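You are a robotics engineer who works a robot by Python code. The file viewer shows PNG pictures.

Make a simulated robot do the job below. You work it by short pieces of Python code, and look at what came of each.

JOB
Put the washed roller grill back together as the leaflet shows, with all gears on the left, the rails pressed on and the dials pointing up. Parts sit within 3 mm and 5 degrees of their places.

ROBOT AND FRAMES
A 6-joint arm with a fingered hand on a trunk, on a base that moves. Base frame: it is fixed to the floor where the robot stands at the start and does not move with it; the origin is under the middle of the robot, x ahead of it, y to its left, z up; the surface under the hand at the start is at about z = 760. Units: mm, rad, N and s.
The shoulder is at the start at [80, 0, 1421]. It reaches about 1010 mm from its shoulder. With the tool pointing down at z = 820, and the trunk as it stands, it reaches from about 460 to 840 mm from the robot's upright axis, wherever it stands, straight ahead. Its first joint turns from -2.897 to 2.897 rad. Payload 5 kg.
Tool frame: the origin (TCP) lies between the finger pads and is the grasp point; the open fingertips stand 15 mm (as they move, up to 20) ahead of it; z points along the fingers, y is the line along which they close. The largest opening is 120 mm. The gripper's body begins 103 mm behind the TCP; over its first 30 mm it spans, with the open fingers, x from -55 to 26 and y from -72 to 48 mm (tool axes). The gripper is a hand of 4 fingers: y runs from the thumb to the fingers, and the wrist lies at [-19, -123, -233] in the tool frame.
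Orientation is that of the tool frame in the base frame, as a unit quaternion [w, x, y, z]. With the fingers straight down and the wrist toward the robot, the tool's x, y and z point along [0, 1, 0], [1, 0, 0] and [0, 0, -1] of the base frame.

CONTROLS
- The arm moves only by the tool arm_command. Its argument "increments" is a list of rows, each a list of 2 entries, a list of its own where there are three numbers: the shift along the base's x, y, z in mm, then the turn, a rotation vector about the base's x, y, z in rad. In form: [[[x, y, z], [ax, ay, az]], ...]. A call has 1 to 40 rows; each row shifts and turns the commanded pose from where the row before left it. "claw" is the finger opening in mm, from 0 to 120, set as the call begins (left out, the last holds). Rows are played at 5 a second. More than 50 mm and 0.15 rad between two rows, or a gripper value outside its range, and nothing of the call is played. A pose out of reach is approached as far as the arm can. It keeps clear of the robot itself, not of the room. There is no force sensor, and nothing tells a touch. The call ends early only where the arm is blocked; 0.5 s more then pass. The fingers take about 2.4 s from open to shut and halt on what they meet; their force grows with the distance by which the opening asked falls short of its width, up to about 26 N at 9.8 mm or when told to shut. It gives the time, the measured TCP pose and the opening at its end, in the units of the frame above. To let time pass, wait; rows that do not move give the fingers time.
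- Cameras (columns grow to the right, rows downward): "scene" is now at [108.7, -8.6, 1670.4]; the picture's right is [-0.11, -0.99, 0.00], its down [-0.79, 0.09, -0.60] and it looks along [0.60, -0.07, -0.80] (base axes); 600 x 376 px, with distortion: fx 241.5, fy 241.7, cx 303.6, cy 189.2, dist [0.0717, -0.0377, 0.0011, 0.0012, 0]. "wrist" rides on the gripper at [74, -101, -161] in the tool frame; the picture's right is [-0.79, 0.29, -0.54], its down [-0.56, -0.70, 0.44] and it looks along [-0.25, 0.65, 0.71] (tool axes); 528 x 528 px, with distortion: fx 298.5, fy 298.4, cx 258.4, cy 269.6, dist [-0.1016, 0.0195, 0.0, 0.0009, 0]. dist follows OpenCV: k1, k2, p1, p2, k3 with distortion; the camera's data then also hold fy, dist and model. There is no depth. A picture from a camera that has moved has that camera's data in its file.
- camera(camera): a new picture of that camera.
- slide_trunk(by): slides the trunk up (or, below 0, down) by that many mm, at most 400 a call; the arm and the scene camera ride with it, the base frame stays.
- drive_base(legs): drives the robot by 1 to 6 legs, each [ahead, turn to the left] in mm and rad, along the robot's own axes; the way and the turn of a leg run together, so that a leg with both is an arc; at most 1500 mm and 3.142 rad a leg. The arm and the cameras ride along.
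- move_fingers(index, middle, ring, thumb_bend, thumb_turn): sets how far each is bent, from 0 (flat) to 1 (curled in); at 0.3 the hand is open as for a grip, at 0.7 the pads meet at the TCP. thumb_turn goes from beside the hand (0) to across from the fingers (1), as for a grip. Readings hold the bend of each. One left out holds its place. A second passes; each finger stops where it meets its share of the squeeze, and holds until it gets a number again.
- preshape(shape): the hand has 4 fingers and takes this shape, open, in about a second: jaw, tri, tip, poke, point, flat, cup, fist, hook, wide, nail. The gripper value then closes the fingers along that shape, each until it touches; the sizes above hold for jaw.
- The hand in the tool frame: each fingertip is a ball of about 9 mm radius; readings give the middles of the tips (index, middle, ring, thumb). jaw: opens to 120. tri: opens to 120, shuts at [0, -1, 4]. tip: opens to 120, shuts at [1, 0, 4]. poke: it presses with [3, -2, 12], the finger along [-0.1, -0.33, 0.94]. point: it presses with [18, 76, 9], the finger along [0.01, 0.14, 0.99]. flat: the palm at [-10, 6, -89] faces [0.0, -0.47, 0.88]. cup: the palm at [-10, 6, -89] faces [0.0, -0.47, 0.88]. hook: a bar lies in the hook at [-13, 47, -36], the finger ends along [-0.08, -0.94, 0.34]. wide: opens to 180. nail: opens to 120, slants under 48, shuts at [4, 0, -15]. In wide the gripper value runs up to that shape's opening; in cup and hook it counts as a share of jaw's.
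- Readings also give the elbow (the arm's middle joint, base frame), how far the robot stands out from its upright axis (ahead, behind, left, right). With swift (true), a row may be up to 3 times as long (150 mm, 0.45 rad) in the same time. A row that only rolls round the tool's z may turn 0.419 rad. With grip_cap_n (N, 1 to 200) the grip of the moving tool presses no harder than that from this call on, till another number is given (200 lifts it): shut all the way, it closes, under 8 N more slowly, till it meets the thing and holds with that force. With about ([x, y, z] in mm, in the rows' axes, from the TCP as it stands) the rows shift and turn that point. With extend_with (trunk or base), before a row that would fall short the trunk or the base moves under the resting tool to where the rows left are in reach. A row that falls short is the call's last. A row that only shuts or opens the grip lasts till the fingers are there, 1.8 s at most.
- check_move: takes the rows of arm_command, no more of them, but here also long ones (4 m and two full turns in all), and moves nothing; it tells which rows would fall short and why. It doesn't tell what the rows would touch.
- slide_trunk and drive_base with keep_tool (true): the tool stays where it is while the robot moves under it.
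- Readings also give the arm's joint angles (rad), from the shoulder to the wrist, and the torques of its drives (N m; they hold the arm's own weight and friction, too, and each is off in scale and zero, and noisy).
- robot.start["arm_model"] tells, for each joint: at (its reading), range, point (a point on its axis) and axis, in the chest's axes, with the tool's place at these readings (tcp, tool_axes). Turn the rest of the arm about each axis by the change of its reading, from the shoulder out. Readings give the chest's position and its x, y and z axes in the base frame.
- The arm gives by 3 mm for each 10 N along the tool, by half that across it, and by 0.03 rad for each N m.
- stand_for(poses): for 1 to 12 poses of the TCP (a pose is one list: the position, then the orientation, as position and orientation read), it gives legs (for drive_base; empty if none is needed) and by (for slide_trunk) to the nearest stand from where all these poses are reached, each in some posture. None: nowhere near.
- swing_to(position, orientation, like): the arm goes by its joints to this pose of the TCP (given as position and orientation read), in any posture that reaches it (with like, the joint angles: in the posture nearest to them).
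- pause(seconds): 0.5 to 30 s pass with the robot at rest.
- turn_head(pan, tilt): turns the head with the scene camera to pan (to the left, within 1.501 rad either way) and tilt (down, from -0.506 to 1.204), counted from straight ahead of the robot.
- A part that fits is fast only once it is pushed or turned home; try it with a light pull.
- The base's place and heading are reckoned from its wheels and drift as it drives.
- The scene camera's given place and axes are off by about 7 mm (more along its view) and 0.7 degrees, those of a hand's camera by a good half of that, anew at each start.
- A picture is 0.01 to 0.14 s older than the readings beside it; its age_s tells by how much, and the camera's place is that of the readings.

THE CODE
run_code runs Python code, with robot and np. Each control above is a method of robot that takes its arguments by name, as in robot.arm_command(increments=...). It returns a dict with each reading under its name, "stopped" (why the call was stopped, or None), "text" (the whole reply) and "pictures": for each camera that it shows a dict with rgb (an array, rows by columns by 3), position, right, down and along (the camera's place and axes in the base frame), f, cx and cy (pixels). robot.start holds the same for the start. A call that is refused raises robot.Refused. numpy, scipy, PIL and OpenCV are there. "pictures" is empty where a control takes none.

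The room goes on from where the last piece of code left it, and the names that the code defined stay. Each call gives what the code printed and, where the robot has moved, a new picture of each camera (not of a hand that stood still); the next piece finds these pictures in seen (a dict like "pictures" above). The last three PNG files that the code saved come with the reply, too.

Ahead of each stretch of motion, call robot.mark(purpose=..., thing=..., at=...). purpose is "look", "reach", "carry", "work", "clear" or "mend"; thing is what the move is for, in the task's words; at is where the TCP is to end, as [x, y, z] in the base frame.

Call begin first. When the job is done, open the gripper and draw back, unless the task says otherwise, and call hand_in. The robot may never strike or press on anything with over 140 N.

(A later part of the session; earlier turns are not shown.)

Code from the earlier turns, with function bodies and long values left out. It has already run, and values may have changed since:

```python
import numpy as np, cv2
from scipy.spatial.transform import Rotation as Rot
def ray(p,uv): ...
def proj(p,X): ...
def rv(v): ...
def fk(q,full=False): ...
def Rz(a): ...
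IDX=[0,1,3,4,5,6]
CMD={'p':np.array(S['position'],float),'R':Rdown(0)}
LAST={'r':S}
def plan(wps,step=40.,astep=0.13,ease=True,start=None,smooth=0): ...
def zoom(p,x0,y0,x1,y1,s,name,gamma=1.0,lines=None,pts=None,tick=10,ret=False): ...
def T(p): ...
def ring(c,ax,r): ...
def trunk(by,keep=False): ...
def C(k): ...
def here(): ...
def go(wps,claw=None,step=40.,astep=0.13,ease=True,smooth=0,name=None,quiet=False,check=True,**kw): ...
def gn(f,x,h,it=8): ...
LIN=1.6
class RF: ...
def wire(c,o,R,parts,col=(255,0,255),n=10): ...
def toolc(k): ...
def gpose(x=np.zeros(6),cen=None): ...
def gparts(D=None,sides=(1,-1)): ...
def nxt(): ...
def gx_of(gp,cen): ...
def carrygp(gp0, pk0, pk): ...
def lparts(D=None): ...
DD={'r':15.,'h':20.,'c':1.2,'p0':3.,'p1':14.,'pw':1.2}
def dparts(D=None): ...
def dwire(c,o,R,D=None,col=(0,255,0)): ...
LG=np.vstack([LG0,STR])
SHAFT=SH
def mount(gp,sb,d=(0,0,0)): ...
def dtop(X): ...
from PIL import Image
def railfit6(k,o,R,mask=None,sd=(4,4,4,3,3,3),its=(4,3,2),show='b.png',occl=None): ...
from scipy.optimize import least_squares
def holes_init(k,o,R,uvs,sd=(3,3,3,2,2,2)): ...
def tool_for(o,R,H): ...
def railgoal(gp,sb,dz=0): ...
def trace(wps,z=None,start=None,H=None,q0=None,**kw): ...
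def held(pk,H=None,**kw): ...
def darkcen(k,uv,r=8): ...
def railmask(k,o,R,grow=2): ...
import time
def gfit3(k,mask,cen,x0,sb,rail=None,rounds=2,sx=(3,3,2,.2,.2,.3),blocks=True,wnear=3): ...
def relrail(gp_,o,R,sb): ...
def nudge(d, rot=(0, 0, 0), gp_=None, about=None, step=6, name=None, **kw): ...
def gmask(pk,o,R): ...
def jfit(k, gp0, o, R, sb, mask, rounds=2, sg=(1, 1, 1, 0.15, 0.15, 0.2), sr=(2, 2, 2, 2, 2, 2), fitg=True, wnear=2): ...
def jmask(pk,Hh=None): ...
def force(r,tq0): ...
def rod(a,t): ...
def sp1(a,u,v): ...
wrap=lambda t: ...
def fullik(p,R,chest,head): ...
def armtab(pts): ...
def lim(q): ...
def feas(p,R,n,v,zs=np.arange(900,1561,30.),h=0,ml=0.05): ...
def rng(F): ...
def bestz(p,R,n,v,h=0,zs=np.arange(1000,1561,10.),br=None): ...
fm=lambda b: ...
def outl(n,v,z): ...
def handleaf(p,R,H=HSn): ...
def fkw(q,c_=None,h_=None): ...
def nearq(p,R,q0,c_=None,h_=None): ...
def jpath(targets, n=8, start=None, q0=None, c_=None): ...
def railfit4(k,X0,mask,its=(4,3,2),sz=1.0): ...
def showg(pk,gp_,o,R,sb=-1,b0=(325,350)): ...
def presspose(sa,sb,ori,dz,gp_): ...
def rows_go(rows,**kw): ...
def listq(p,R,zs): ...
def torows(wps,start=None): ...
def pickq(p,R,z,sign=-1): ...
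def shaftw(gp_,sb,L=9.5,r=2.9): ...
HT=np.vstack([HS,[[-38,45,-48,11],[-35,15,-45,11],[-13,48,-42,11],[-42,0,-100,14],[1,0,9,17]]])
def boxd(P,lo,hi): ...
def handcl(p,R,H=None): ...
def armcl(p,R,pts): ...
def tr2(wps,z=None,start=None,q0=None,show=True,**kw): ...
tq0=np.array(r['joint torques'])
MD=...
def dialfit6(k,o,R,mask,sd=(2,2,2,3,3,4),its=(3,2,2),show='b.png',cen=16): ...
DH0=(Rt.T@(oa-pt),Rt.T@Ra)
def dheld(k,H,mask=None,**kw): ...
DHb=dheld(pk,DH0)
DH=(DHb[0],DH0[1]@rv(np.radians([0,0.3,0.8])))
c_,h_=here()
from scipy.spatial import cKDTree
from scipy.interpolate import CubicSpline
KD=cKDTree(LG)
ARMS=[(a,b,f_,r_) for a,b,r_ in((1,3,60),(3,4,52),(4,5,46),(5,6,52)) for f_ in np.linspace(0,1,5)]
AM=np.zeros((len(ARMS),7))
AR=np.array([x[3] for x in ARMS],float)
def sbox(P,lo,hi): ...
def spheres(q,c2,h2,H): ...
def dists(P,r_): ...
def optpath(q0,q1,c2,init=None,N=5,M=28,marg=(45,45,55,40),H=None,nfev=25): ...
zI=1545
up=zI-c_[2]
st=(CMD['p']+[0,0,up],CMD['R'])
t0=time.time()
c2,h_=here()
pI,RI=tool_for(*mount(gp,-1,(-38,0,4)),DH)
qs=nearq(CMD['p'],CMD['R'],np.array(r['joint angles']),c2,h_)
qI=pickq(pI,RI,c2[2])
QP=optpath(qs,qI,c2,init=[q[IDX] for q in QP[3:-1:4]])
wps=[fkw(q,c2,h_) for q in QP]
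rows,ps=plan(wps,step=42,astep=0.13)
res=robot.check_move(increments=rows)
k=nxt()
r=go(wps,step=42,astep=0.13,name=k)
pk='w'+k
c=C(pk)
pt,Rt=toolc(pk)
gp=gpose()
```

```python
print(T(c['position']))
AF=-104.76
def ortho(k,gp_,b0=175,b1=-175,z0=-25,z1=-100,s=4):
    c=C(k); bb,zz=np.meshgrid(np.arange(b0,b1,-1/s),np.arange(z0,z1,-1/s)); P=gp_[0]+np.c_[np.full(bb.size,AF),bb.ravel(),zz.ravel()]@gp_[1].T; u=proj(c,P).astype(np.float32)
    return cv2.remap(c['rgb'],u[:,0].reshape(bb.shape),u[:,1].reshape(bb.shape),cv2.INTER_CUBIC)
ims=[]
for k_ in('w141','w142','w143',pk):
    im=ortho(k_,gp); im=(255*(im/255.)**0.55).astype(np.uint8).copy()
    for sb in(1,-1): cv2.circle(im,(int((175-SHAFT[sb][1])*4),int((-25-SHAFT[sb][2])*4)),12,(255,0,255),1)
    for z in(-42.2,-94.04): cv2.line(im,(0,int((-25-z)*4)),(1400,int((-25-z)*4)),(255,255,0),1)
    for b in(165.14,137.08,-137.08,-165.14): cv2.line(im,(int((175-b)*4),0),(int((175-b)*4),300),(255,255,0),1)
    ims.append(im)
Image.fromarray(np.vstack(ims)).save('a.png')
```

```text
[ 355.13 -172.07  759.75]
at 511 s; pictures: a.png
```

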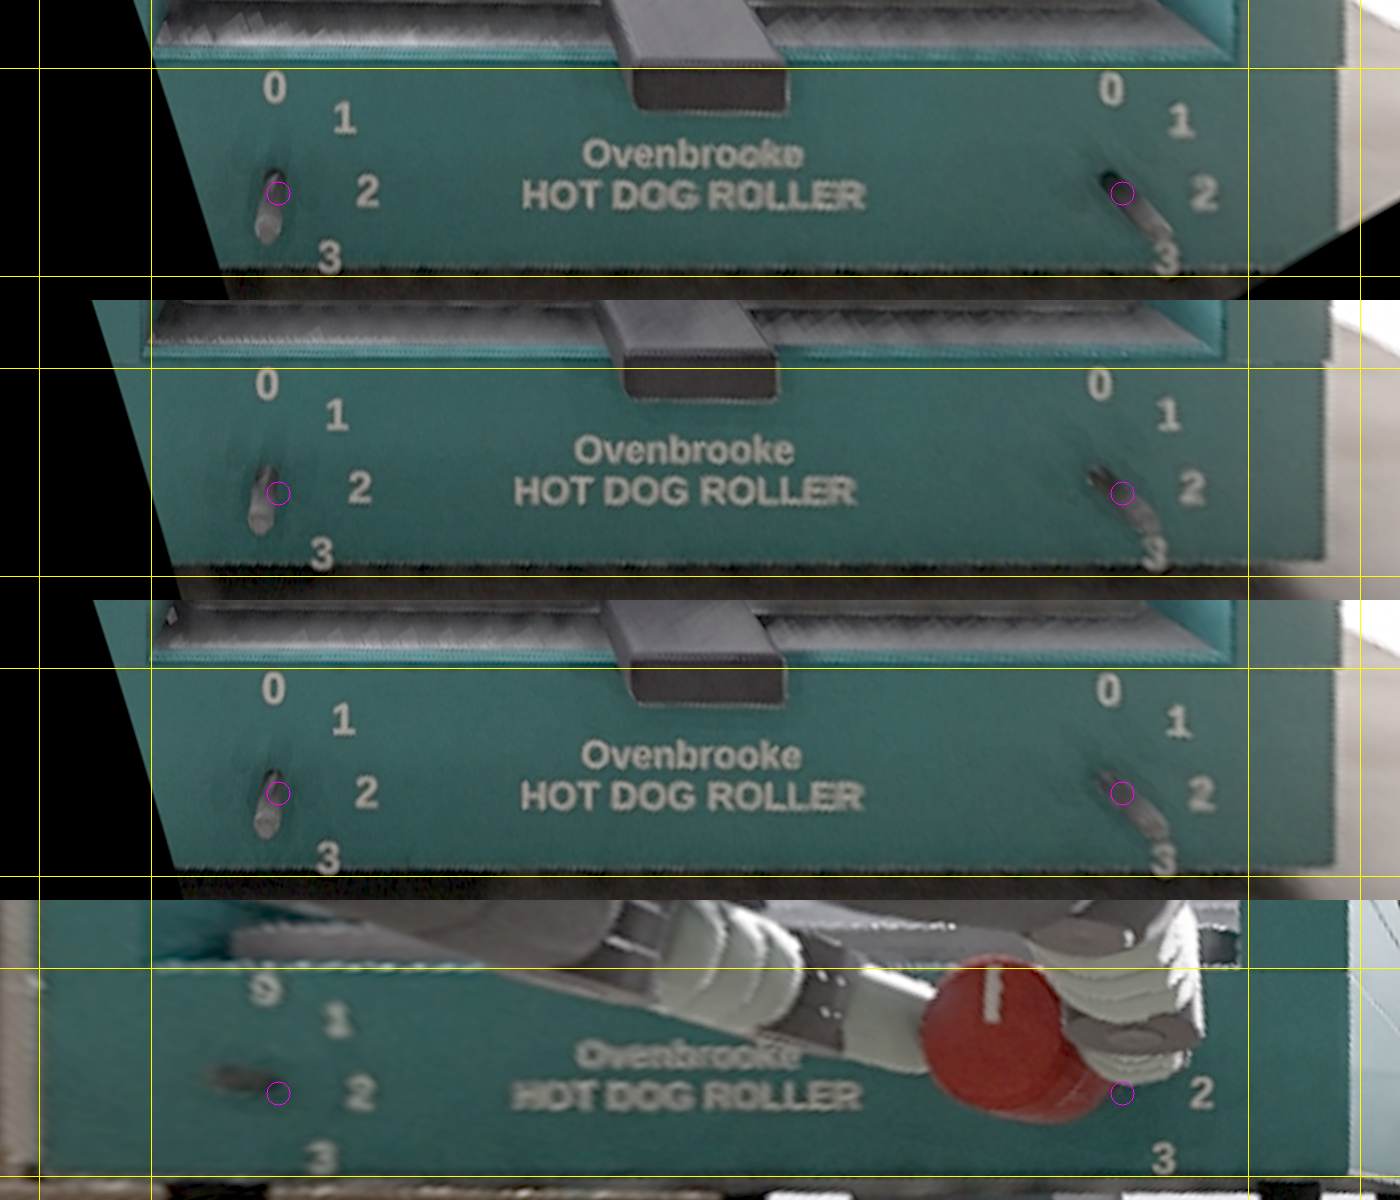

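```python
def blob(k,gp_,b,z,hw=4.5,hh=5.5,it=3):
    # centroid of a light mark on the front face, as a pixel of picture k
    for _ in range(it):
        im=ortho(k,gp_,b+hw,b-hw,z+hh,z-hh,4).astype(float); g=(im[...,0]/255)**LIN; bg=np.percentile(g,25); w=np.clip(g-bg-0.08*(g.max()-bg),0,None); yy,xx=np.mgrid[:g.shape[0],:g.shape[1]]
        b,z=b+hw-(w*xx).sum()/w.sum()/4,z+hh-(w*yy).sum()/w.sum()/4
    return proj(C(k),gp_[0]+gp_[1]@[AF,b,z])[0],(b,z)
def o2bz(x,y,row): return 175-x/4,-25-(y-300*row)/4
seeds={'w141':(0,{'L0':(274,88),'L1':(344,118),'L2':(367,191),'L3':(330,256),'R0':(1111,88),'R1':(1181,120),'R2':(1204,193),'T':(694,195)}),
'w142':(1,{'L0':(267,384),'L1':(337,414),'L2':(359,487),'L3':(322,553),'R0':(1099,384),'R1':(1168,415),'R2':(1192,489),'T':(685,491)}),
'w143':(2,{'L0':(273,689),'L1':(343,719),'L2':(366,792),'L3':(328,857),'R0':(1108,690),'R1':(1178,721),'R2':(1201,794),'T':(691,796)}),
pk:(3,{'L0':(265,990),'L1':(338,1019),'L2':(360,1093),'L3':(323,1158),'R2':(1201,1092),'R3':(1163,1158),'T':(686,1096)})}
OB={}
for k_,(row,D) in seeds.items():
    OB[k_]={}
    for n_,xy in D.items():
        u,bz=blob(k_,gp,*o2bz(*xy,row),**(dict(hw=46,hh=4.8) if n_=='T' else {})); OB[k_][n_]=u; 
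    print(k_,{n_:np.round(blob(k_,gp,*o2bz(*xy,row),**(dict(hw=46,hh=4.8) if n_=='T' else {}))[1],2).tolist() for n_,xy in D.items()})
```

```text
w141 {'L0': [106.4, -46.56], 'L1': [88.9, -54.62], 'L2': [83.12, -72.64], 'L3': [92.35, -88.94], 'R0': [-102.81, -46.99], 'R1': [-120.22, -55.31], 'R2': [-126.19, -73.24], 'T': [1.62, -73.59]}
w142 {'L0': [108.3, -45.72], 'L1': [90.86, -53.79], 'L2': [85.03, -71.72], 'L3': [94.27, -88.13], 'R0': [-99.92, -45.79], 'R1': [-117.33, -53.82], 'R2': [-123.12, -71.86], 'T': [3.82, -72.5]}
w143 {'L0': [106.68, -46.84], 'L1': [89.26, -55.0], 'L2': [83.39, -72.9], 'L3': [92.68, -89.36], 'R0': [-102.2, -47.3], 'R1': [-119.56, -55.5], 'R2': [-125.32, -73.35], 'T': [2.05, -73.81]}
w196 {'L0': [108.32, -46.34], 'L1': [90.71, -55.13], 'L2': [84.81, -73.03], 'L3': [94.24, -89.08], 'R2': [-125.47, -72.95], 'R3': [-116.16, -89.5], 'T': [3.54, -73.8]}
at 511 s; pictures: none, as the robot has not moved
```

```python
def marks(y):
    S=y[0]; D={}
    for sd_,sg in(('L',1),('R',-1)):
        D[sd_+'0']=np.array([AF,sg*S/2,ZSH+RHO])
        for i in(1,2,3): D[sd_+str(i)]=D[sd_+'0']+[0,y[2*i-1],y[2*i]]
    D['T']=np.array([AF,y[7],y[8]]); return D
ZSH=-71.6; RHO=23.7
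cenF=gp[0]+gp[1]@[AF,-105.5,ZSH]
ks=list(OB); y0=np.array([211,-17.6,-8.2,-23.5,-26.3,-14.2,-42.9,0,-75.]); sp=np.array([4,4,4,.3,.3,.35])
def fB(v):
    y=y0+v[:9]; D=marks(y); out=[v[:1]/0.5,v[1:9]/2]
    for j,k_ in enumerate(ks):
        x=v[9+6*j:15+6*j]; o_,R_=gpose(x,cenF); out.append(x/sp)
        for n_,u in OB[k_].items(): out.append((proj(C(k_),o_+R_@D[n_])[0]-u)/(0.25 if n_=='T' else 0.15))
    return np.concatenate(out)
so=least_squares(fB,np.zeros(9+6*len(ks))); YM=y0+so.x[:9]; print(YM.round(2),'cost',so.cost.round(1),len(so.fun)); print(so.x[9:].reshape(-1,6).round(2))
cov=np.linalg.inv(so.jac.T@so.jac); print('sd',np.sqrt(np.diag(cov))[-6:].round(2))
MK=marks(YM); SHAFT={1:np.array([AF,YM[0]/2,ZSH]),-1:np.array([AF,-YM[0]/2,ZSH])}
gpP=gpose(so.x[-6:],cenF)
print('rho from 2,3',[(YM[2*i-1]**2+YM[2*i]**2)/(-2*YM[2*i]) for i in(1,2,3)])
a=zoom(c,150,340,340,480,6,'',0.55,lines=shaftw(gpP,-1)+wire(c,*gpP,gparts())+wire(c,*railgoal(gpP,-1),lparts(),(0,255,0)),pts=[gpP[0]+gpP[1]@p for p in MK.values()],ret=True)
b=zoom(c,250,170,340,240,6,'',0.5,lines=shaftw(gpP,1)+wire(c,*gpP,gparts()),pts=[gpP[0]+gpP[1]@p for p in MK.values()],ret=True); b2=zoom(c,250,170,340,240,6,'',0.5,ret=True)
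Image.fromarray(np.hstack([a,np.vstack([b,b2])])).save('a.png')
```

```text
[210.92 -17.63  -8.23 -23.56 -26.31 -14.26 -42.78  -0.22 -74.96] cost 7.6 95
[[ 1.16  1.23 -0.5   0.13  0.01 -0.02]
 [ 1.88  3.19  0.18  0.12  0.09  0.09]
 [ 1.48  1.55 -0.88  0.18  0.02  0.06]
 [-0.51  3.32  1.17  0.06  0.02 -0.23]]
sd [1.25 0.68 0.22 0.04 0.25 0.23]
rho from 2,3 [np.float64(22.99638806368801), np.float64(23.70049705583258), np.float64(23.764523058089367)]
at 511 s; pictures: a.png
```

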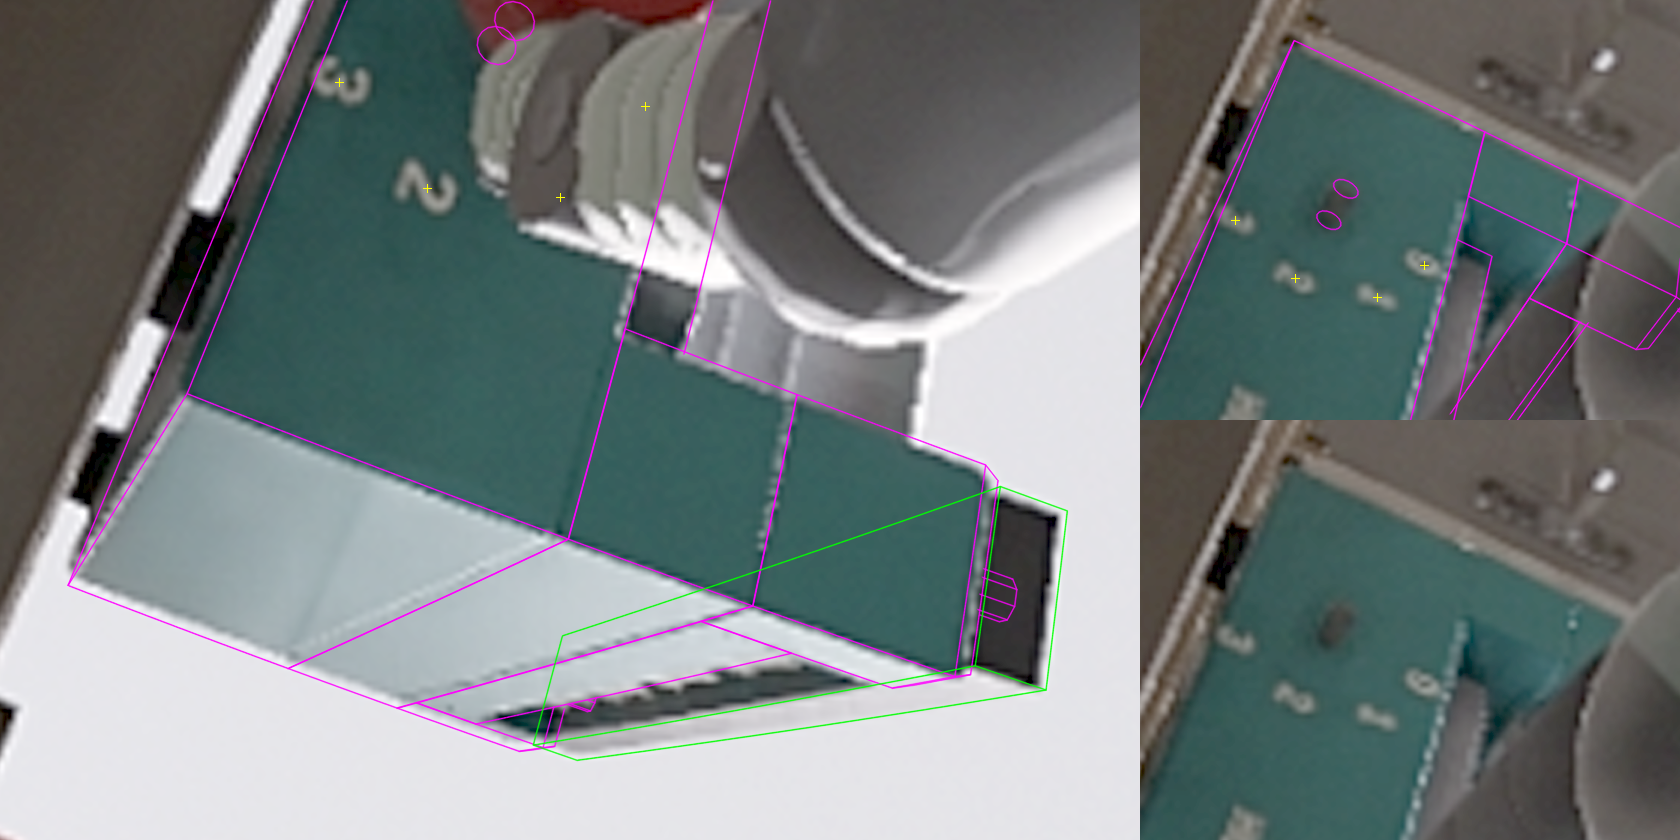

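```python
def dheld2(k,H,mask,sd=(1.5,1.5,0.7,2,4,3),its=(3,2,2),sc=0.025):
    c=C(k); pt,Rt=toolc(k); o,R=pt+Rt@H[0],Rt@H[1]; u=proj(c,np.vstack([ring(o,R[:,2],15),ring(o+R[:,2]*21,R[:,2],15)])); F=RF(c,[*(u.min(0)-7),*(u.max(0)+8)],mask,ss=4,sig=2)
    def ps(x): R2=R@rv(np.radians(x[3:])); return o+R[:,2]*16+R@x[:3]-R2[:,2]*16,R2
    g=lambda x:[(*ps(x),dparts(),0)]; sd=np.array(sd,float); h=np.array([.3,.3,.3,1,1,1.5]); x=np.zeros(6); f=lambda x:np.r_[F.res(g(x),sc=sc)*0.3,x/sd]
    for r_ in its: F.band(g(x),r=r_); x,cs=gn(f,x,h,3)
    o2,R2=ps(x); print('dx',x.round(2),'cost',round(cs/F.sel.sum(),3),'back in tool',(Rt.T@(o2-pt)).round(2))
    Image.fromarray(np.hstack([zoom(c,215,295,290,365,10,'',0.45,lines=dwire(c,o2,R2),ret=True),zoom(c,215,295,290,365,10,'',0.45,ret=True)])).save('b.png')
    return (Rt.T@(o2-pt),Rt.T@R2)
def reldial(k,gp_,H,sb):
    pt,Rt=toolc(k); om,Rm=mount(gp_,sb); o,R=pt+Rt@H[0],Rt@H[1]; d=gp_[1].T@(o-om); w=np.degrees(gp_[1].T@Rot.from_matrix(R@Rm.T).as_rotvec())
    print('dial back rel. shaft foot (a,b,z)',d.round(2),'rot about a,b,z',w.round(2)); return d,w
DH1=dheld2(pk,DH,MD); d,w=reldial(pk,gpP,DH1,-1)
```

```text
dx [-1.38  0.16 -0.06 -0.03  0.67 -3.57] cost 0.243 back in tool [-0.94  2.71 21.35]
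dial back rel. shaft foot (a,b,z) [-37.97  -5.32   1.19] rot about a,b,z [3.66 0.9  0.43]
at 511 s; pictures: b.png
```

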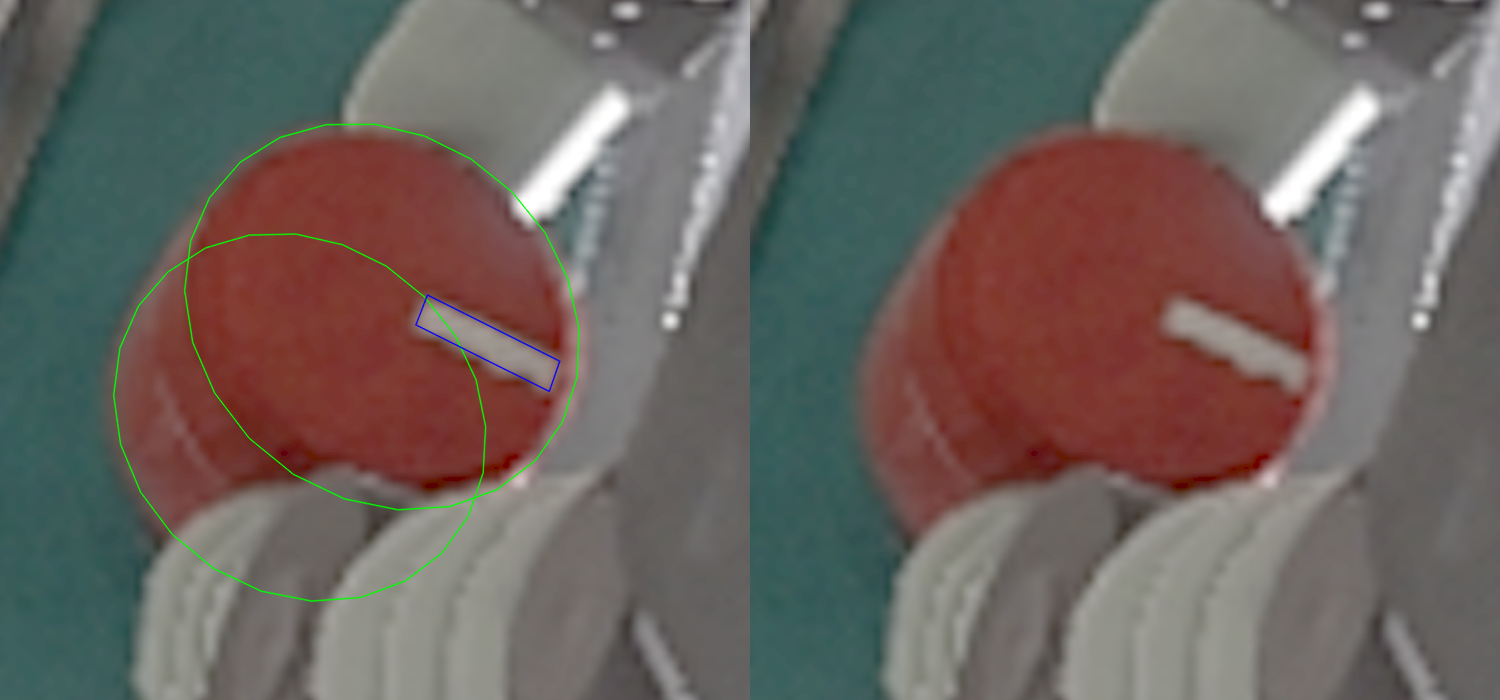

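```python
def face(k,gp_,H,s=12,hw=19,show=None):
    # straightened view of the dial face with the grill's up as up; pointer angle, clockwise from up
    c=C(k); pt,Rt=toolc(k); o=pt+Rt@(H[0]+H[1][:,2]*(DD['h']+0.2)); n=Rt@H[1][:,2]; up=gp_[1][:,2]-n*(n@gp_[1][:,2]); up/=np.linalg.norm(up); rt=np.cross(up,n)
    xx,yy=np.meshgrid(np.arange(-hw,hw,1/s),np.arange(hw,-hw,-1/s)); u=proj(c,o+xx.reshape(-1,1)*rt+yy.reshape(-1,1)*up).astype(np.float32)
    im=cv2.remap(c['rgb'],u[:,0].reshape(xx.shape),u[:,1].reshape(xx.shape),cv2.INTER_CUBIC); Y=(im.astype(float)@[.299,.587,.114]/255)**LIN
    box=(abs(xx)<4.2)&(yy>-0.5)&(yy<12.2); bg=np.median(Y[(np.hypot(xx,yy)<11)&~box]); w=np.clip(Y-bg-0.25*(np.percentile(Y[box],92)-bg),0,None)*box
    ys=np.arange(3,11.1,1.0); xs=[(w*xx)[abs(yy-y)<.5].sum()/w[abs(yy-y)<.5].sum() for y in ys]; sl=np.polyfit(ys,xs,1)
    print('pointer: slope %.1f deg, centroid %.1f deg, line at centre %.2f mm'%(np.degrees(np.arctan(sl[0])),np.degrees(np.arctan2(np.mean(xs),7)),sl[1]))
    im=(255*(im/255.)**0.5).astype(np.uint8).copy(); cv2.circle(im,(hw*s,hw*s),int((DD['r']-DD['c'])*s),(0,255,0),1); cv2.line(im,(hw*s,0),(hw*s,2*hw*s),(0,0,255),1); return im
ims=[face(pk,gpP,DH1)]
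# the same measure on the mat, where the fit gave the reference
for k_,H in(('w194',DH0),('w195',DHb)):
    pt,Rt=toolc(k_); Rm=Rt@H[1]; ims.append(face(k_,(None,np.c_[Rm[:,1],Rm[:,2],Rm[:,0]]),H))
Image.fromarray(np.hstack(ims)).save('a.png')
```

```text
pointer: slope 1.9 deg, centroid 3.2 deg, line at centre 0.15 mm
pointer: slope -0.5 deg, centroid 0.0 deg, line at centre 0.07 mm
pointer: slope 0.1 deg, centroid 0.2 deg, line at centre 0.01 mm
at 511 s; pictures: a.png
```

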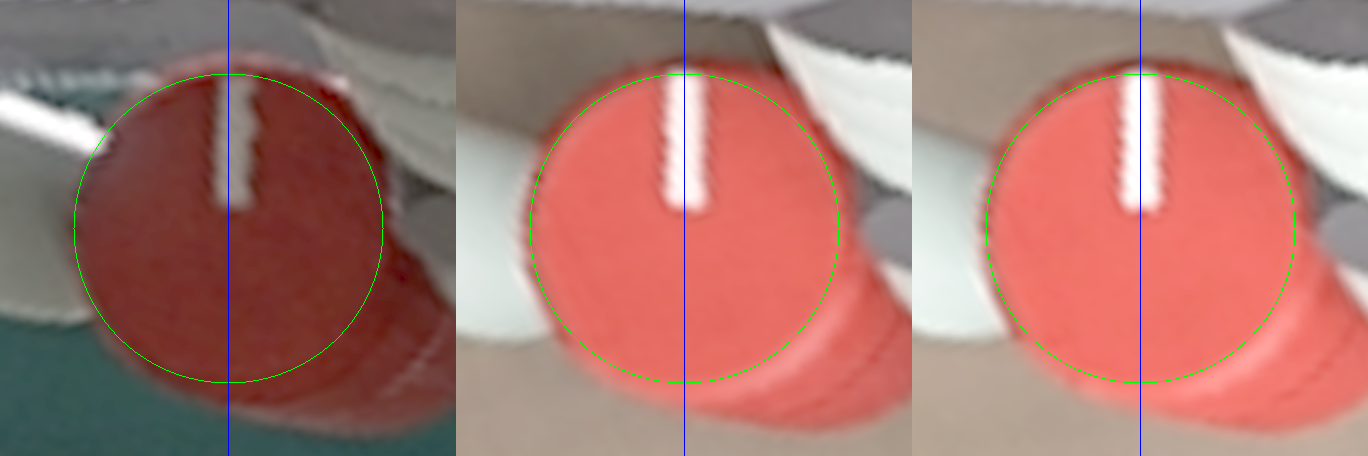

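```python
def gmarks(k,gp0,names,sp=(2,2,2,.25,.25,.25)):
    ob={}
    for n_ in names:
        m=MK[n_]; u,bz=blob(k,gp0,m[1],m[2],**(dict(hw=46,hh=4.8) if n_=='T' else {})); ob[n_]=u
    cen_=gpose()[0]+gpose()[1]@SHAFT[SB]; x0=gx_of(gp0,cen_); sp=np.array(sp)
    def f(x):
        o_,R_=gpose(x0+x,cen_); return np.r_[np.concatenate([(proj(C(k),o_+R_@MK[n_])[0]-u)/(0.25 if n_=='T' else 0.15) for n_,u in ob.items()]),x/sp]
    so=least_squares(f,np.zeros(6)); print('grill dx',so.x.round(2),'res',so.fun[:-6].round(1),'sd',np.sqrt(np.diag(np.linalg.inv(so.jac.T@so.jac)))[:3].round(2)); return gpose(x0+so.x,cen_)
def showo(k,gp_):
    im=ortho(k,gp_); im=(255*(im/255.)**0.55).astype(np.uint8).copy()
    for m in list(MK.values())+list(SHAFT.values()): cv2.drawMarker(im,(int((175-m[1])*4),int((-25-m[2])*4)),(255,0,255),cv2.MARKER_CROSS,7,1)
    for z in(-42.2,-94.04): cv2.line(im,(0,int((-25-z)*4)),(1400,int((-25-z)*4)),(255,255,0),1)
    for b in(165.14,137.08,-137.08,-165.14): cv2.line(im,(int((175-b)*4),0),(int((175-b)*4),300),(255,255,0),1)
    return im
SB=-1
pk0=pk; k=nxt(); r=nudge([24,5.3,-1.2],(-2.8,-0.4,-0.2),gp_=gpP,about=CMD['p']+CMD['R']@DH1[0],name=k,step=8); pk='w'+k; c=C(pk); print(r['fingertips'],r['width'])
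gp1=carrygp(gpP,pk0,pk); Image.fromarray(showo(pk,gp1)).save('a.png')
DH2=dheld2(pk,DH1,MD); reldial(pk,gp1,DH2,-1)
```

```text
t 512.3 pos [ 529.4 -193.3  794.7] err [-0.07  1.41  0.51] aerr deg [0.   0.1  0.07] w 24.5 stop None
  q [1.332, 0.019, 0.0, 0.756, 1.168, -1.684, 2.416] tq [1.25, 7.8, -0.28, 3.92, 1.43, -1.62, 0.19] chest [196.8, 16.2, 1544.4] elbow [276.7, -47.5, 1137.3]
[[1.8, 20.5, 5.1], [-10.2, -3.6, -66.7], [-33.6, -5.9, -76.1], [1.5, -23.4, 4.0]] 24.5
dx [ 0.08 -0.2   0.53  1.75  0.71  0.15] cost 0.223 back in tool [-0.71  3.   20.85]
dial back rel. shaft foot (a,b,z) [-14.52   0.25  -0.13] rot about a,b,z [0.71 1.2  1.97]
at 512 s; pictures: scene, wrist, a.png, b.png
```

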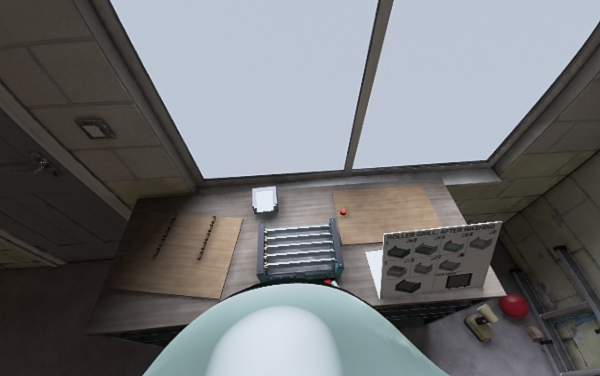

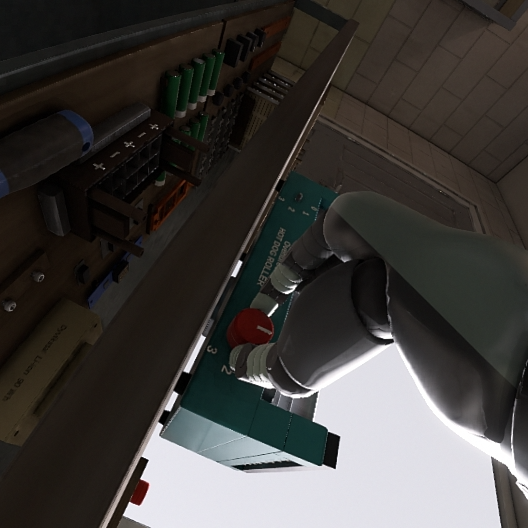

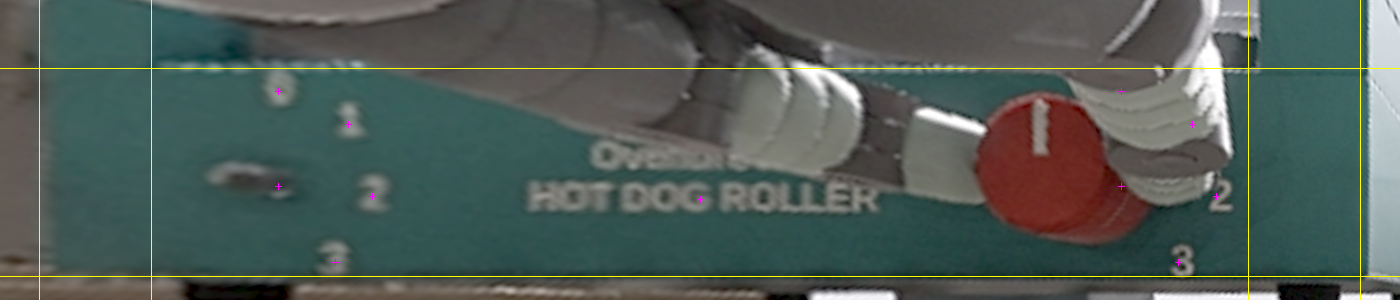

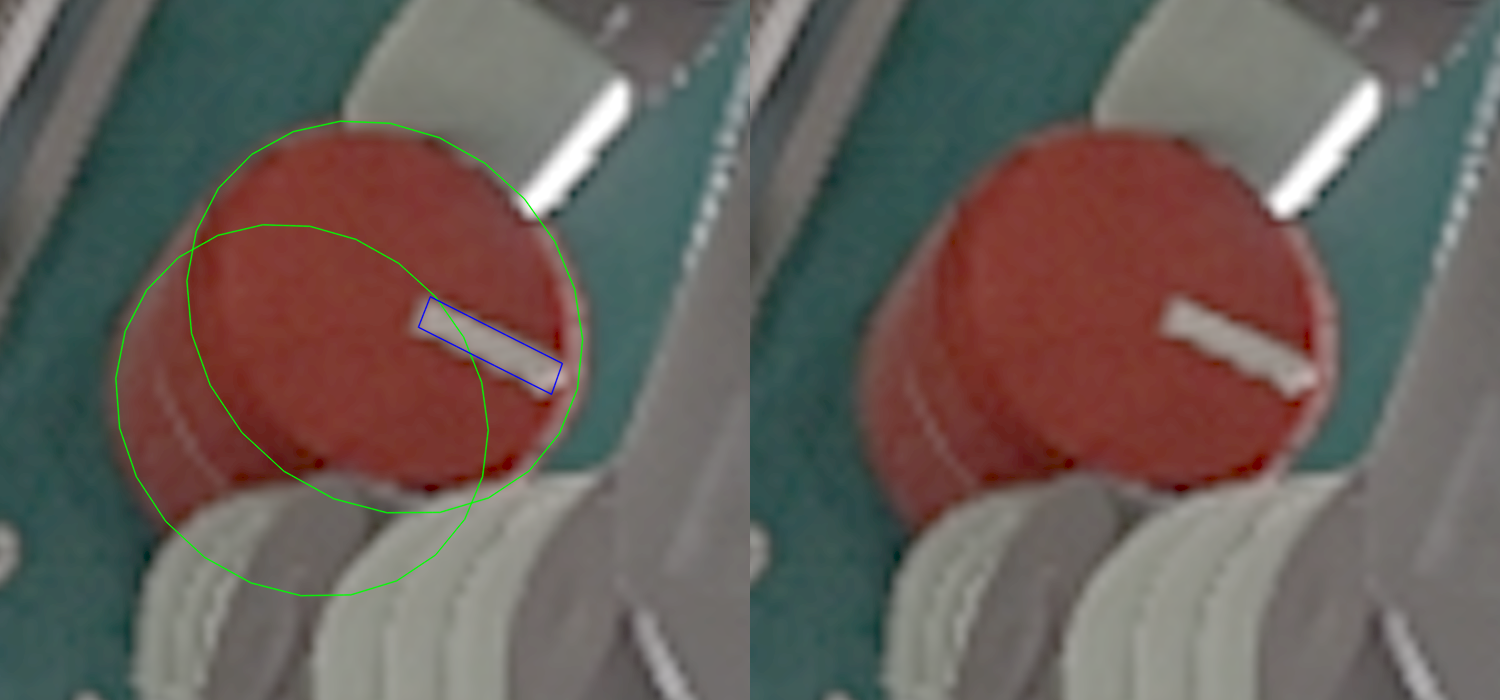

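```python
def edgeb(k,gp_,b,z,hw=4,hh=6):
    im=ortho(k,gp_,b+hw,b-hw,z+hh,z-hh,8).astype(float); g=((im@[.299,.587,.114]/255)**LIN).mean(0); lo,hi=g[:8].mean(),g[-8:].mean(); t=(g-lo)/(hi-lo); bb=b+hw-(len(g)-t.sum()-0.5)/8
    return proj(C(k),gp_[0]+gp_[1]@[AF,bb,z])[0],bb
EB={z:edgeb('w196',gpP,-165.1,z)[1] for z in(-85,-65,-30,0)}; print(EB)
def gmarks(k,gp0,names,edges=(),sp=(2,2,2,.25,.25,.25)):
    ob={}
    for n_ in names:
        m=MK[n_]; u,bz=blob(k,gp0,m[1],m[2],**(dict(hw=47,hh=4.8) if n_=='T' else {})); ob[n_]=u
    eo=[(edgeb(k,gp0,edgeb(k,gp0,b_,z)[1],z)[0],b_) for z,b_ in edges]
    cen_=gpose()[0]+gpose()[1]@SHAFT[SB]; x0=gx_of(gp0,cen_); sp=np.array(sp); c=C(k)
    def onface(u,o_,R_): d=R_.T@ray(c,np.array([u]))[0]; p=R_.T@(c['position']-o_); return p+d*(AF-p[0])/d[0]
    def f(x):
        o_,R_=gpose(x0+x,cen_); return np.r_[np.concatenate([(proj(c,o_+R_@MK[n_])[0]-u)/(0.25 if n_=='T' else 0.15) for n_,u in ob.items()]),[(onface(u,o_,R_)[1]-b_)/0.2 for u,b_ in eo],x/sp]
    so=least_squares(f,np.zeros(6)); print('grill dx',so.x.round(2),'res',so.fun[:-6].round(1),'sd',np.sqrt(np.diag(np.linalg.inv(so.jac.T@so.jac)))[:3].round(2)); return gpose(x0+so.x,cen_)
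gpQ=gmarks(pk,gp1,['L0','L1','L2','L3','T','R3'],list(EB.items()))
d,w=reldial(pk,gpQ,DH1,-1); reldial(pk,gpQ,DH2,-1)
Image.fromarray(showo(pk,gpQ)).save('a.png'); Image.fromarray(face(pk,gpQ,DH1)).save('b.png')
```

```text
{-85: np.float64(-165.67656972054363), -65: np.float64(-165.61853012481174), -30: np.float64(-165.53839704779818), 0: np.float64(-165.71560190088712)}
grill dx [-0.   -1.06 -0.34  0.42 -0.35  0.19] res [ 0.7 -0.4  0.9  0.1 -0.6 -0.7 -1.7 -0.4 -3.   2.5  2.3 -1.4 -0.7 -1.  -0.7  4.6] sd [0.6  0.22 0.1 ]
dial back rel. shaft foot (a,b,z) [-13.97   1.08   0.4 ] rot about a,b,z [0.44 0.85 0.03]
dial back rel. shaft foot (a,b,z) [-14.51   1.36   0.29] rot about a,b,z [0.29 1.56 1.78]
pointer: slope -0.5 deg, centroid 0.9 deg, line at centre 0.16 mm
at 512 s; pictures: a.png, b.png
```

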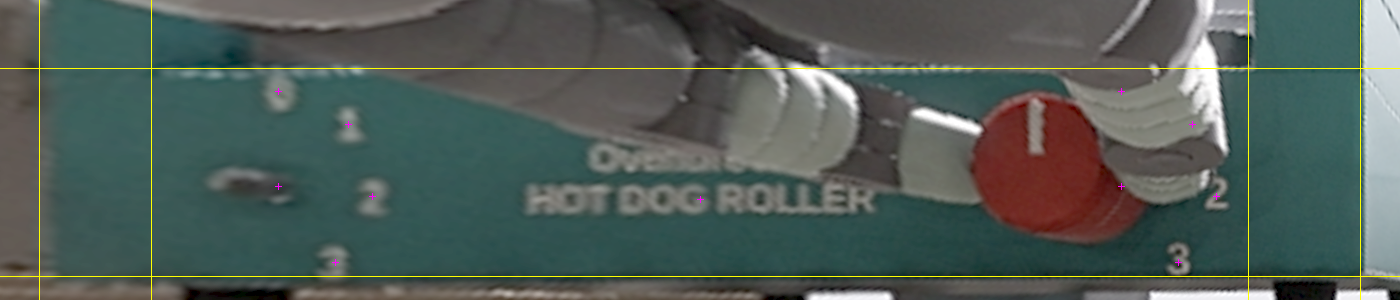

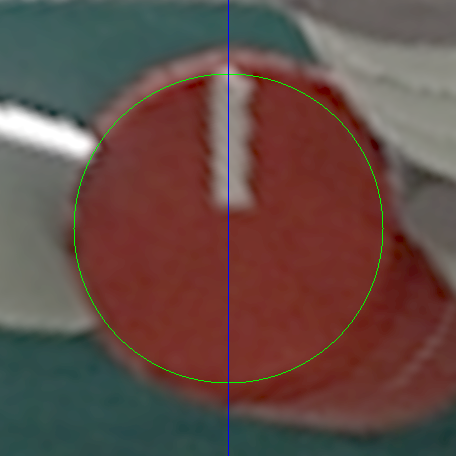

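```python
gpQ=gmarks(pk,gp1,['L0','L1','L2','L3','R3'],list(EB.items())[:3])
d,w=reldial(pk,gpQ,DH1,-1); reldial(pk,gpQ,DH2,-1)
im=ortho(pk,gpQ,-70,-175,-45,-100,12); im=(255*(im/255.)**0.55).astype(np.uint8).copy()
for m in list(MK.values())+list(SHAFT.values()): cv2.drawMarker(im,(int((-70-m[1])*12),int((-45-m[2])*12)),(255,0,255),cv2.MARKER_CROSS,11,1)
im2=ortho('w196',gpP,-70,-175,-45,-100,12); im2=(255*(im2/255.)**0.55).astype(np.uint8).copy()
for m in list(MK.values())+list(SHAFT.values()): cv2.drawMarker(im2,(int((-70-m[1])*12),int((-45-m[2])*12)),(255,0,255),cv2.MARKER_CROSS,11,1)
Image.fromarray(np.vstack([im,im2])).save('a.png')
```

```text
grill dx [ 0.46 -1.11 -0.44  0.46 -0.06  0.31] res [ 0.6  0.2  0.7  0.8 -0.6 -0.4 -1.4 -0.5  0.6 -0.4  0.1 -0.1  0.6] sd [0.67 0.25 0.11]
dial back rel. shaft foot (a,b,z) [-14.42   1.16   0.43] rot about a,b,z [ 0.4   0.56 -0.1 ]
dial back rel. shaft foot (a,b,z) [-14.97   1.44   0.31] rot about a,b,z [0.25 1.27 1.65]
at 512 s; pictures: a.png
```

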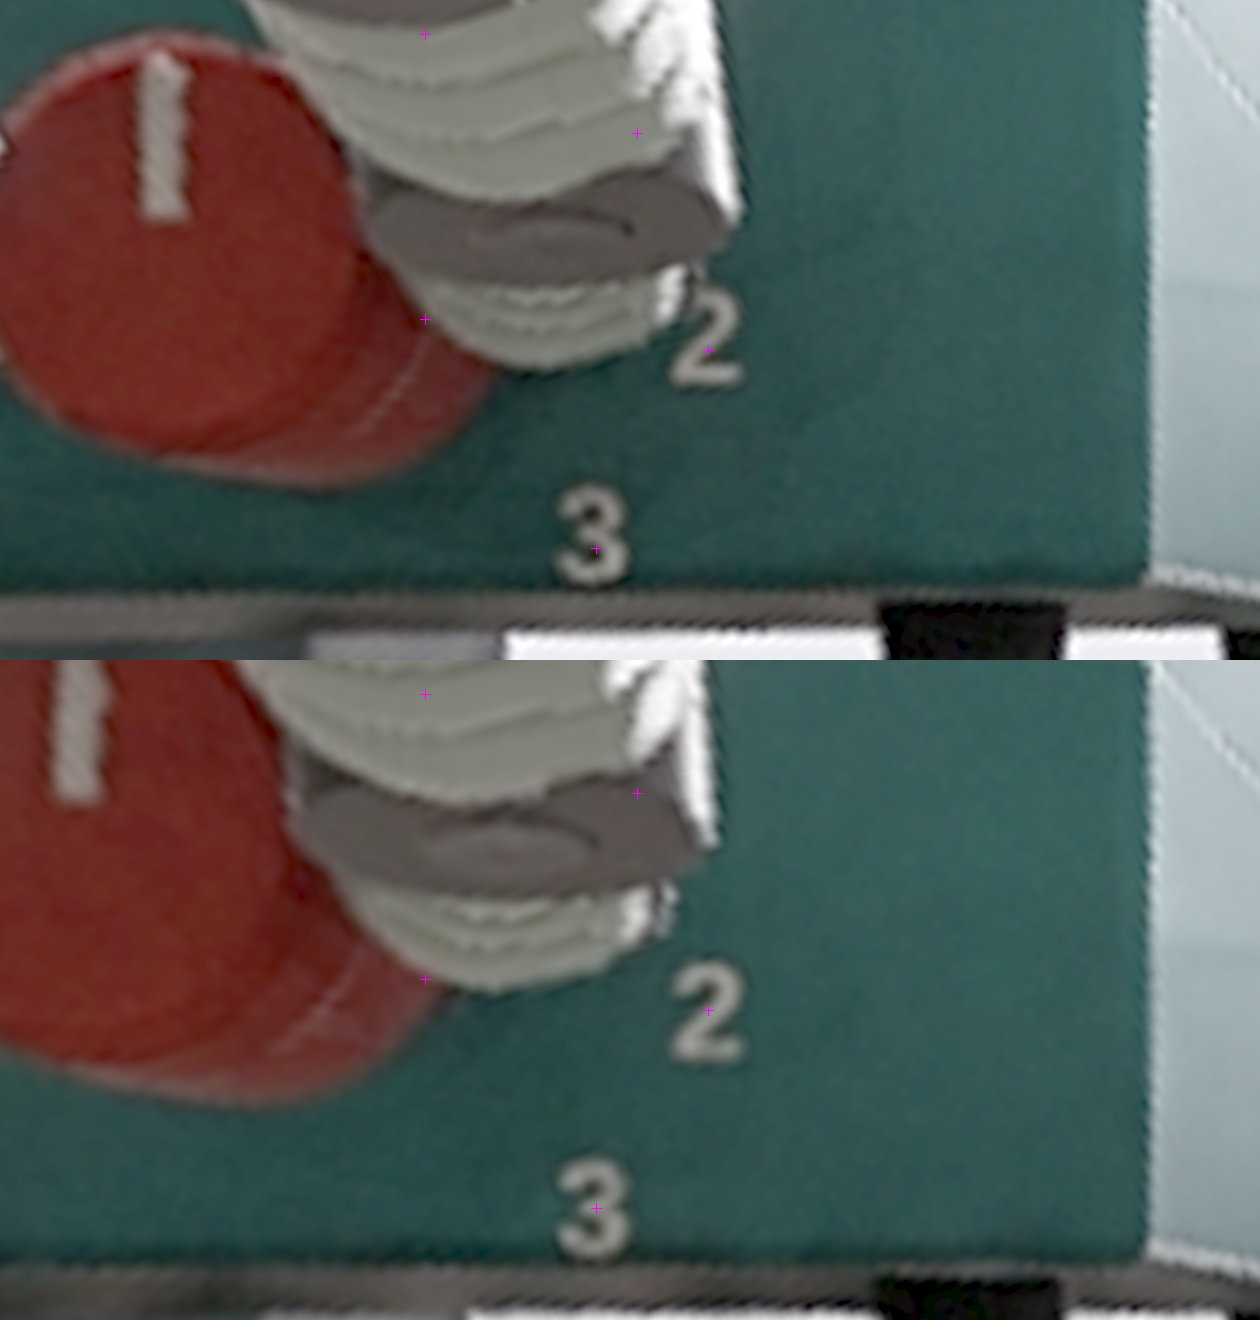

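```python
def tmpl(n_,k='w196',gp_=None,hw=4.2,hh=4.3):
    m=MK[n_]; return ortho(k,gp_ or gpP,m[1]+hw,m[1]-hw,m[2]+hh,m[2]-hh,10)[...,0].astype(np.float32)
TM={'2':tmpl('R2'),'3':tmpl('R3')}
def tmatch(k,gp_,n_,sr=2.5,hw=4.2,hh=4.3,cols=None):
    m=MK[n_]; im=ortho(k,gp_,m[1]+hw+sr,m[1]-hw-sr,m[2]+hh+sr,m[2]-hh-sr,10)[...,0].astype(np.float32); t=TM[n_[1]]; M_=None
    if cols is not None: M_=np.zeros_like(t); M_[cols]=1
    sc=cv2.matchTemplate(im,t,cv2.TM_CCOEFF_NORMED,mask=M_); y,x=np.unravel_index(np.nanargmax(sc),sc.shape); b,z=m[1]+sr-x/10,m[2]+sr-y/10
    return proj(C(k),gp_[0]+gp_[1]@[AF,b,z])[0],(b-m[1],z-m[2],sc.max())
def gmarks(k,gp0,names,tn=(),edges=(),sp=(2,2,2,.25,.25,.25)):
    ob={}
    for n_ in names:
        m=MK[n_]; u,bz=blob(k,gp0,m[1],m[2],**(dict(hw=47,hh=4.8) if n_=='T' else {})); ob[n_]=u
    for n_,cols in tn: ob[n_],s_=tmatch(k,gp0,n_,cols=cols); print(n_,np.round(s_,2),end=' ')
    eo=[(edgeb(k,gp0,edgeb(k,gp0,b_,z)[1],z)[0],b_) for z,b_ in edges]
    cen_=gpose()[0]+gpose()[1]@SHAFT[SB]; x0=gx_of(gp0,cen_); sp=np.array(sp); c=C(k)
    def onface(u,o_,R_): d=R_.T@ray(c,np.array([u]))[0]; p=R_.T@(c['position']-o_); return p+d*(AF-p[0])/d[0]
    def f(x):
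        o_,R_=gpose(x0+x,cen_); return np.r_[np.concatenate([(proj(c,o_+R_@MK[n_])[0]-u)/(0.25 if n_=='T' else 0.15) for n_,u in ob.items()]),[(onface(u,o_,R_)[1]-b_)/0.2 for u,b_ in eo],x/sp]
    so=least_squares(f,np.zeros(6)); print('grill dx',so.x.round(2),'res',so.fun[:-6].round(1),'sd',np.sqrt(np.diag(np.linalg.inv(so.jac.T@so.jac)))[:3].round(2)); return gpose(x0+so.x,cen_)
gpQ=gmarks(pk,gp1,['L0','L1','L2'],[('R3',None),('R2',np.s_[40:,:])],list(EB.items())[:3])
d,w=reldial(pk,gpQ,DH1,-1); reldial(pk,gpQ,DH2,-1); _=face(pk,gpQ,DH1)
```

```text
R3 [-1.1   0.5   0.97] R2 [-1.2   0.6   0.96] grill dx [-0.67 -1.43  0.54  0.15  0.02  0.05] res [-0.1 -0.   0.6  0.5 -0.6 -0.4  0.3  0.2 -0.2 -0.3  0.6 -0.2 -0.4] sd [0.6  0.23 0.09]
dial back rel. shaft foot (a,b,z) [-13.31   1.42  -0.57] rot about a,b,z [0.71 0.48 0.17]
dial back rel. shaft foot (a,b,z) [-13.86   1.7   -0.68] rot about a,b,z [0.56 1.18 1.92]
pointer: slope -0.2 deg, centroid 1.1 deg, line at centre 0.16 mm
at 512 s; pictures: none, as the robot has not moved
```

```python
def dstep(d,rot=(0,0,0),step=3,gp0=None,H=None,fit=True,names=('L0','L1','L2'),tn=(('R3',None),),edges=None,**kw):
    global pk,r,gpQ,c
    gp0=gp0 or gpQ; H=H or DH1; pk0=pk; k=nxt(); r=nudge(d,rot,gp_=gp0,about=CMD['p']+CMD['R']@H[0],name=k,step=step,**kw); pk='w'+k; c=C(pk); print(r['fingertips'],r['width'],'force (a,b,z)',(gp0[1].T@force(r,tq0)).round(1))
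    gp1=carrygp(gp0,pk0,pk)
    if fit: gpQ=gmarks(pk,gp1,names,tn,list(EB.items())[:3] if edges is None else edges,sp=(2.5,2,2,.25,.25,.25)); reldial(pk,gpQ,H,SB)
tq0=np.array(r['joint torques'])
dstep([2.3,-1.5,0.6],(-0.5,0,0))
Image.fromarray(showo(pk,gpQ)).save('a.png'); DH2=dheld2(pk,DH1,MD)
```

```text
t 512.8 pos [ 531.6 -197.6  795.7] err [ 0.26 -0.91  0.88] aerr deg [0.08 0.03 0.04] w 24.5 stop None
  q [1.325, 0.017, 0.0, 0.766, 1.171, -1.679, 2.421] tq [0.9, 6.99, -0.12, 4.46, 1.34, -1.57, 0.15] chest [196.8, 16.1, 1544.4] elbow [276.9, -49.5, 1139.1]
[[1.8, 20.5, 5.1], [-10.2, -3.6, -66.7], [-33.6, -5.9, -76.1], [1.5, -23.4, 4.0]] 24.5 force (a,b,z) [-0.9 -0.5  0.5]
R3 [ 0.8  -0.3   0.98] grill dx [-0.48  0.6  -0.36 -0.11 -0.04 -0.03] res [-0.8 -0.   0.5  0.5  0.6 -0.5 -0.2  0.1  0.2 -0.2 -0.2] sd [0.69 0.27 0.11]
dial back rel. shaft foot (a,b,z) [-10.53  -0.69   0.39] rot about a,b,z [0.32 0.52 0.19]
dx [ 0.08 -0.17  0.51  1.9   0.64  0.11] cost 0.239 back in tool [-0.74  3.07 20.86]
at 513 s; pictures: scene, wrist, a.png, b.png
```

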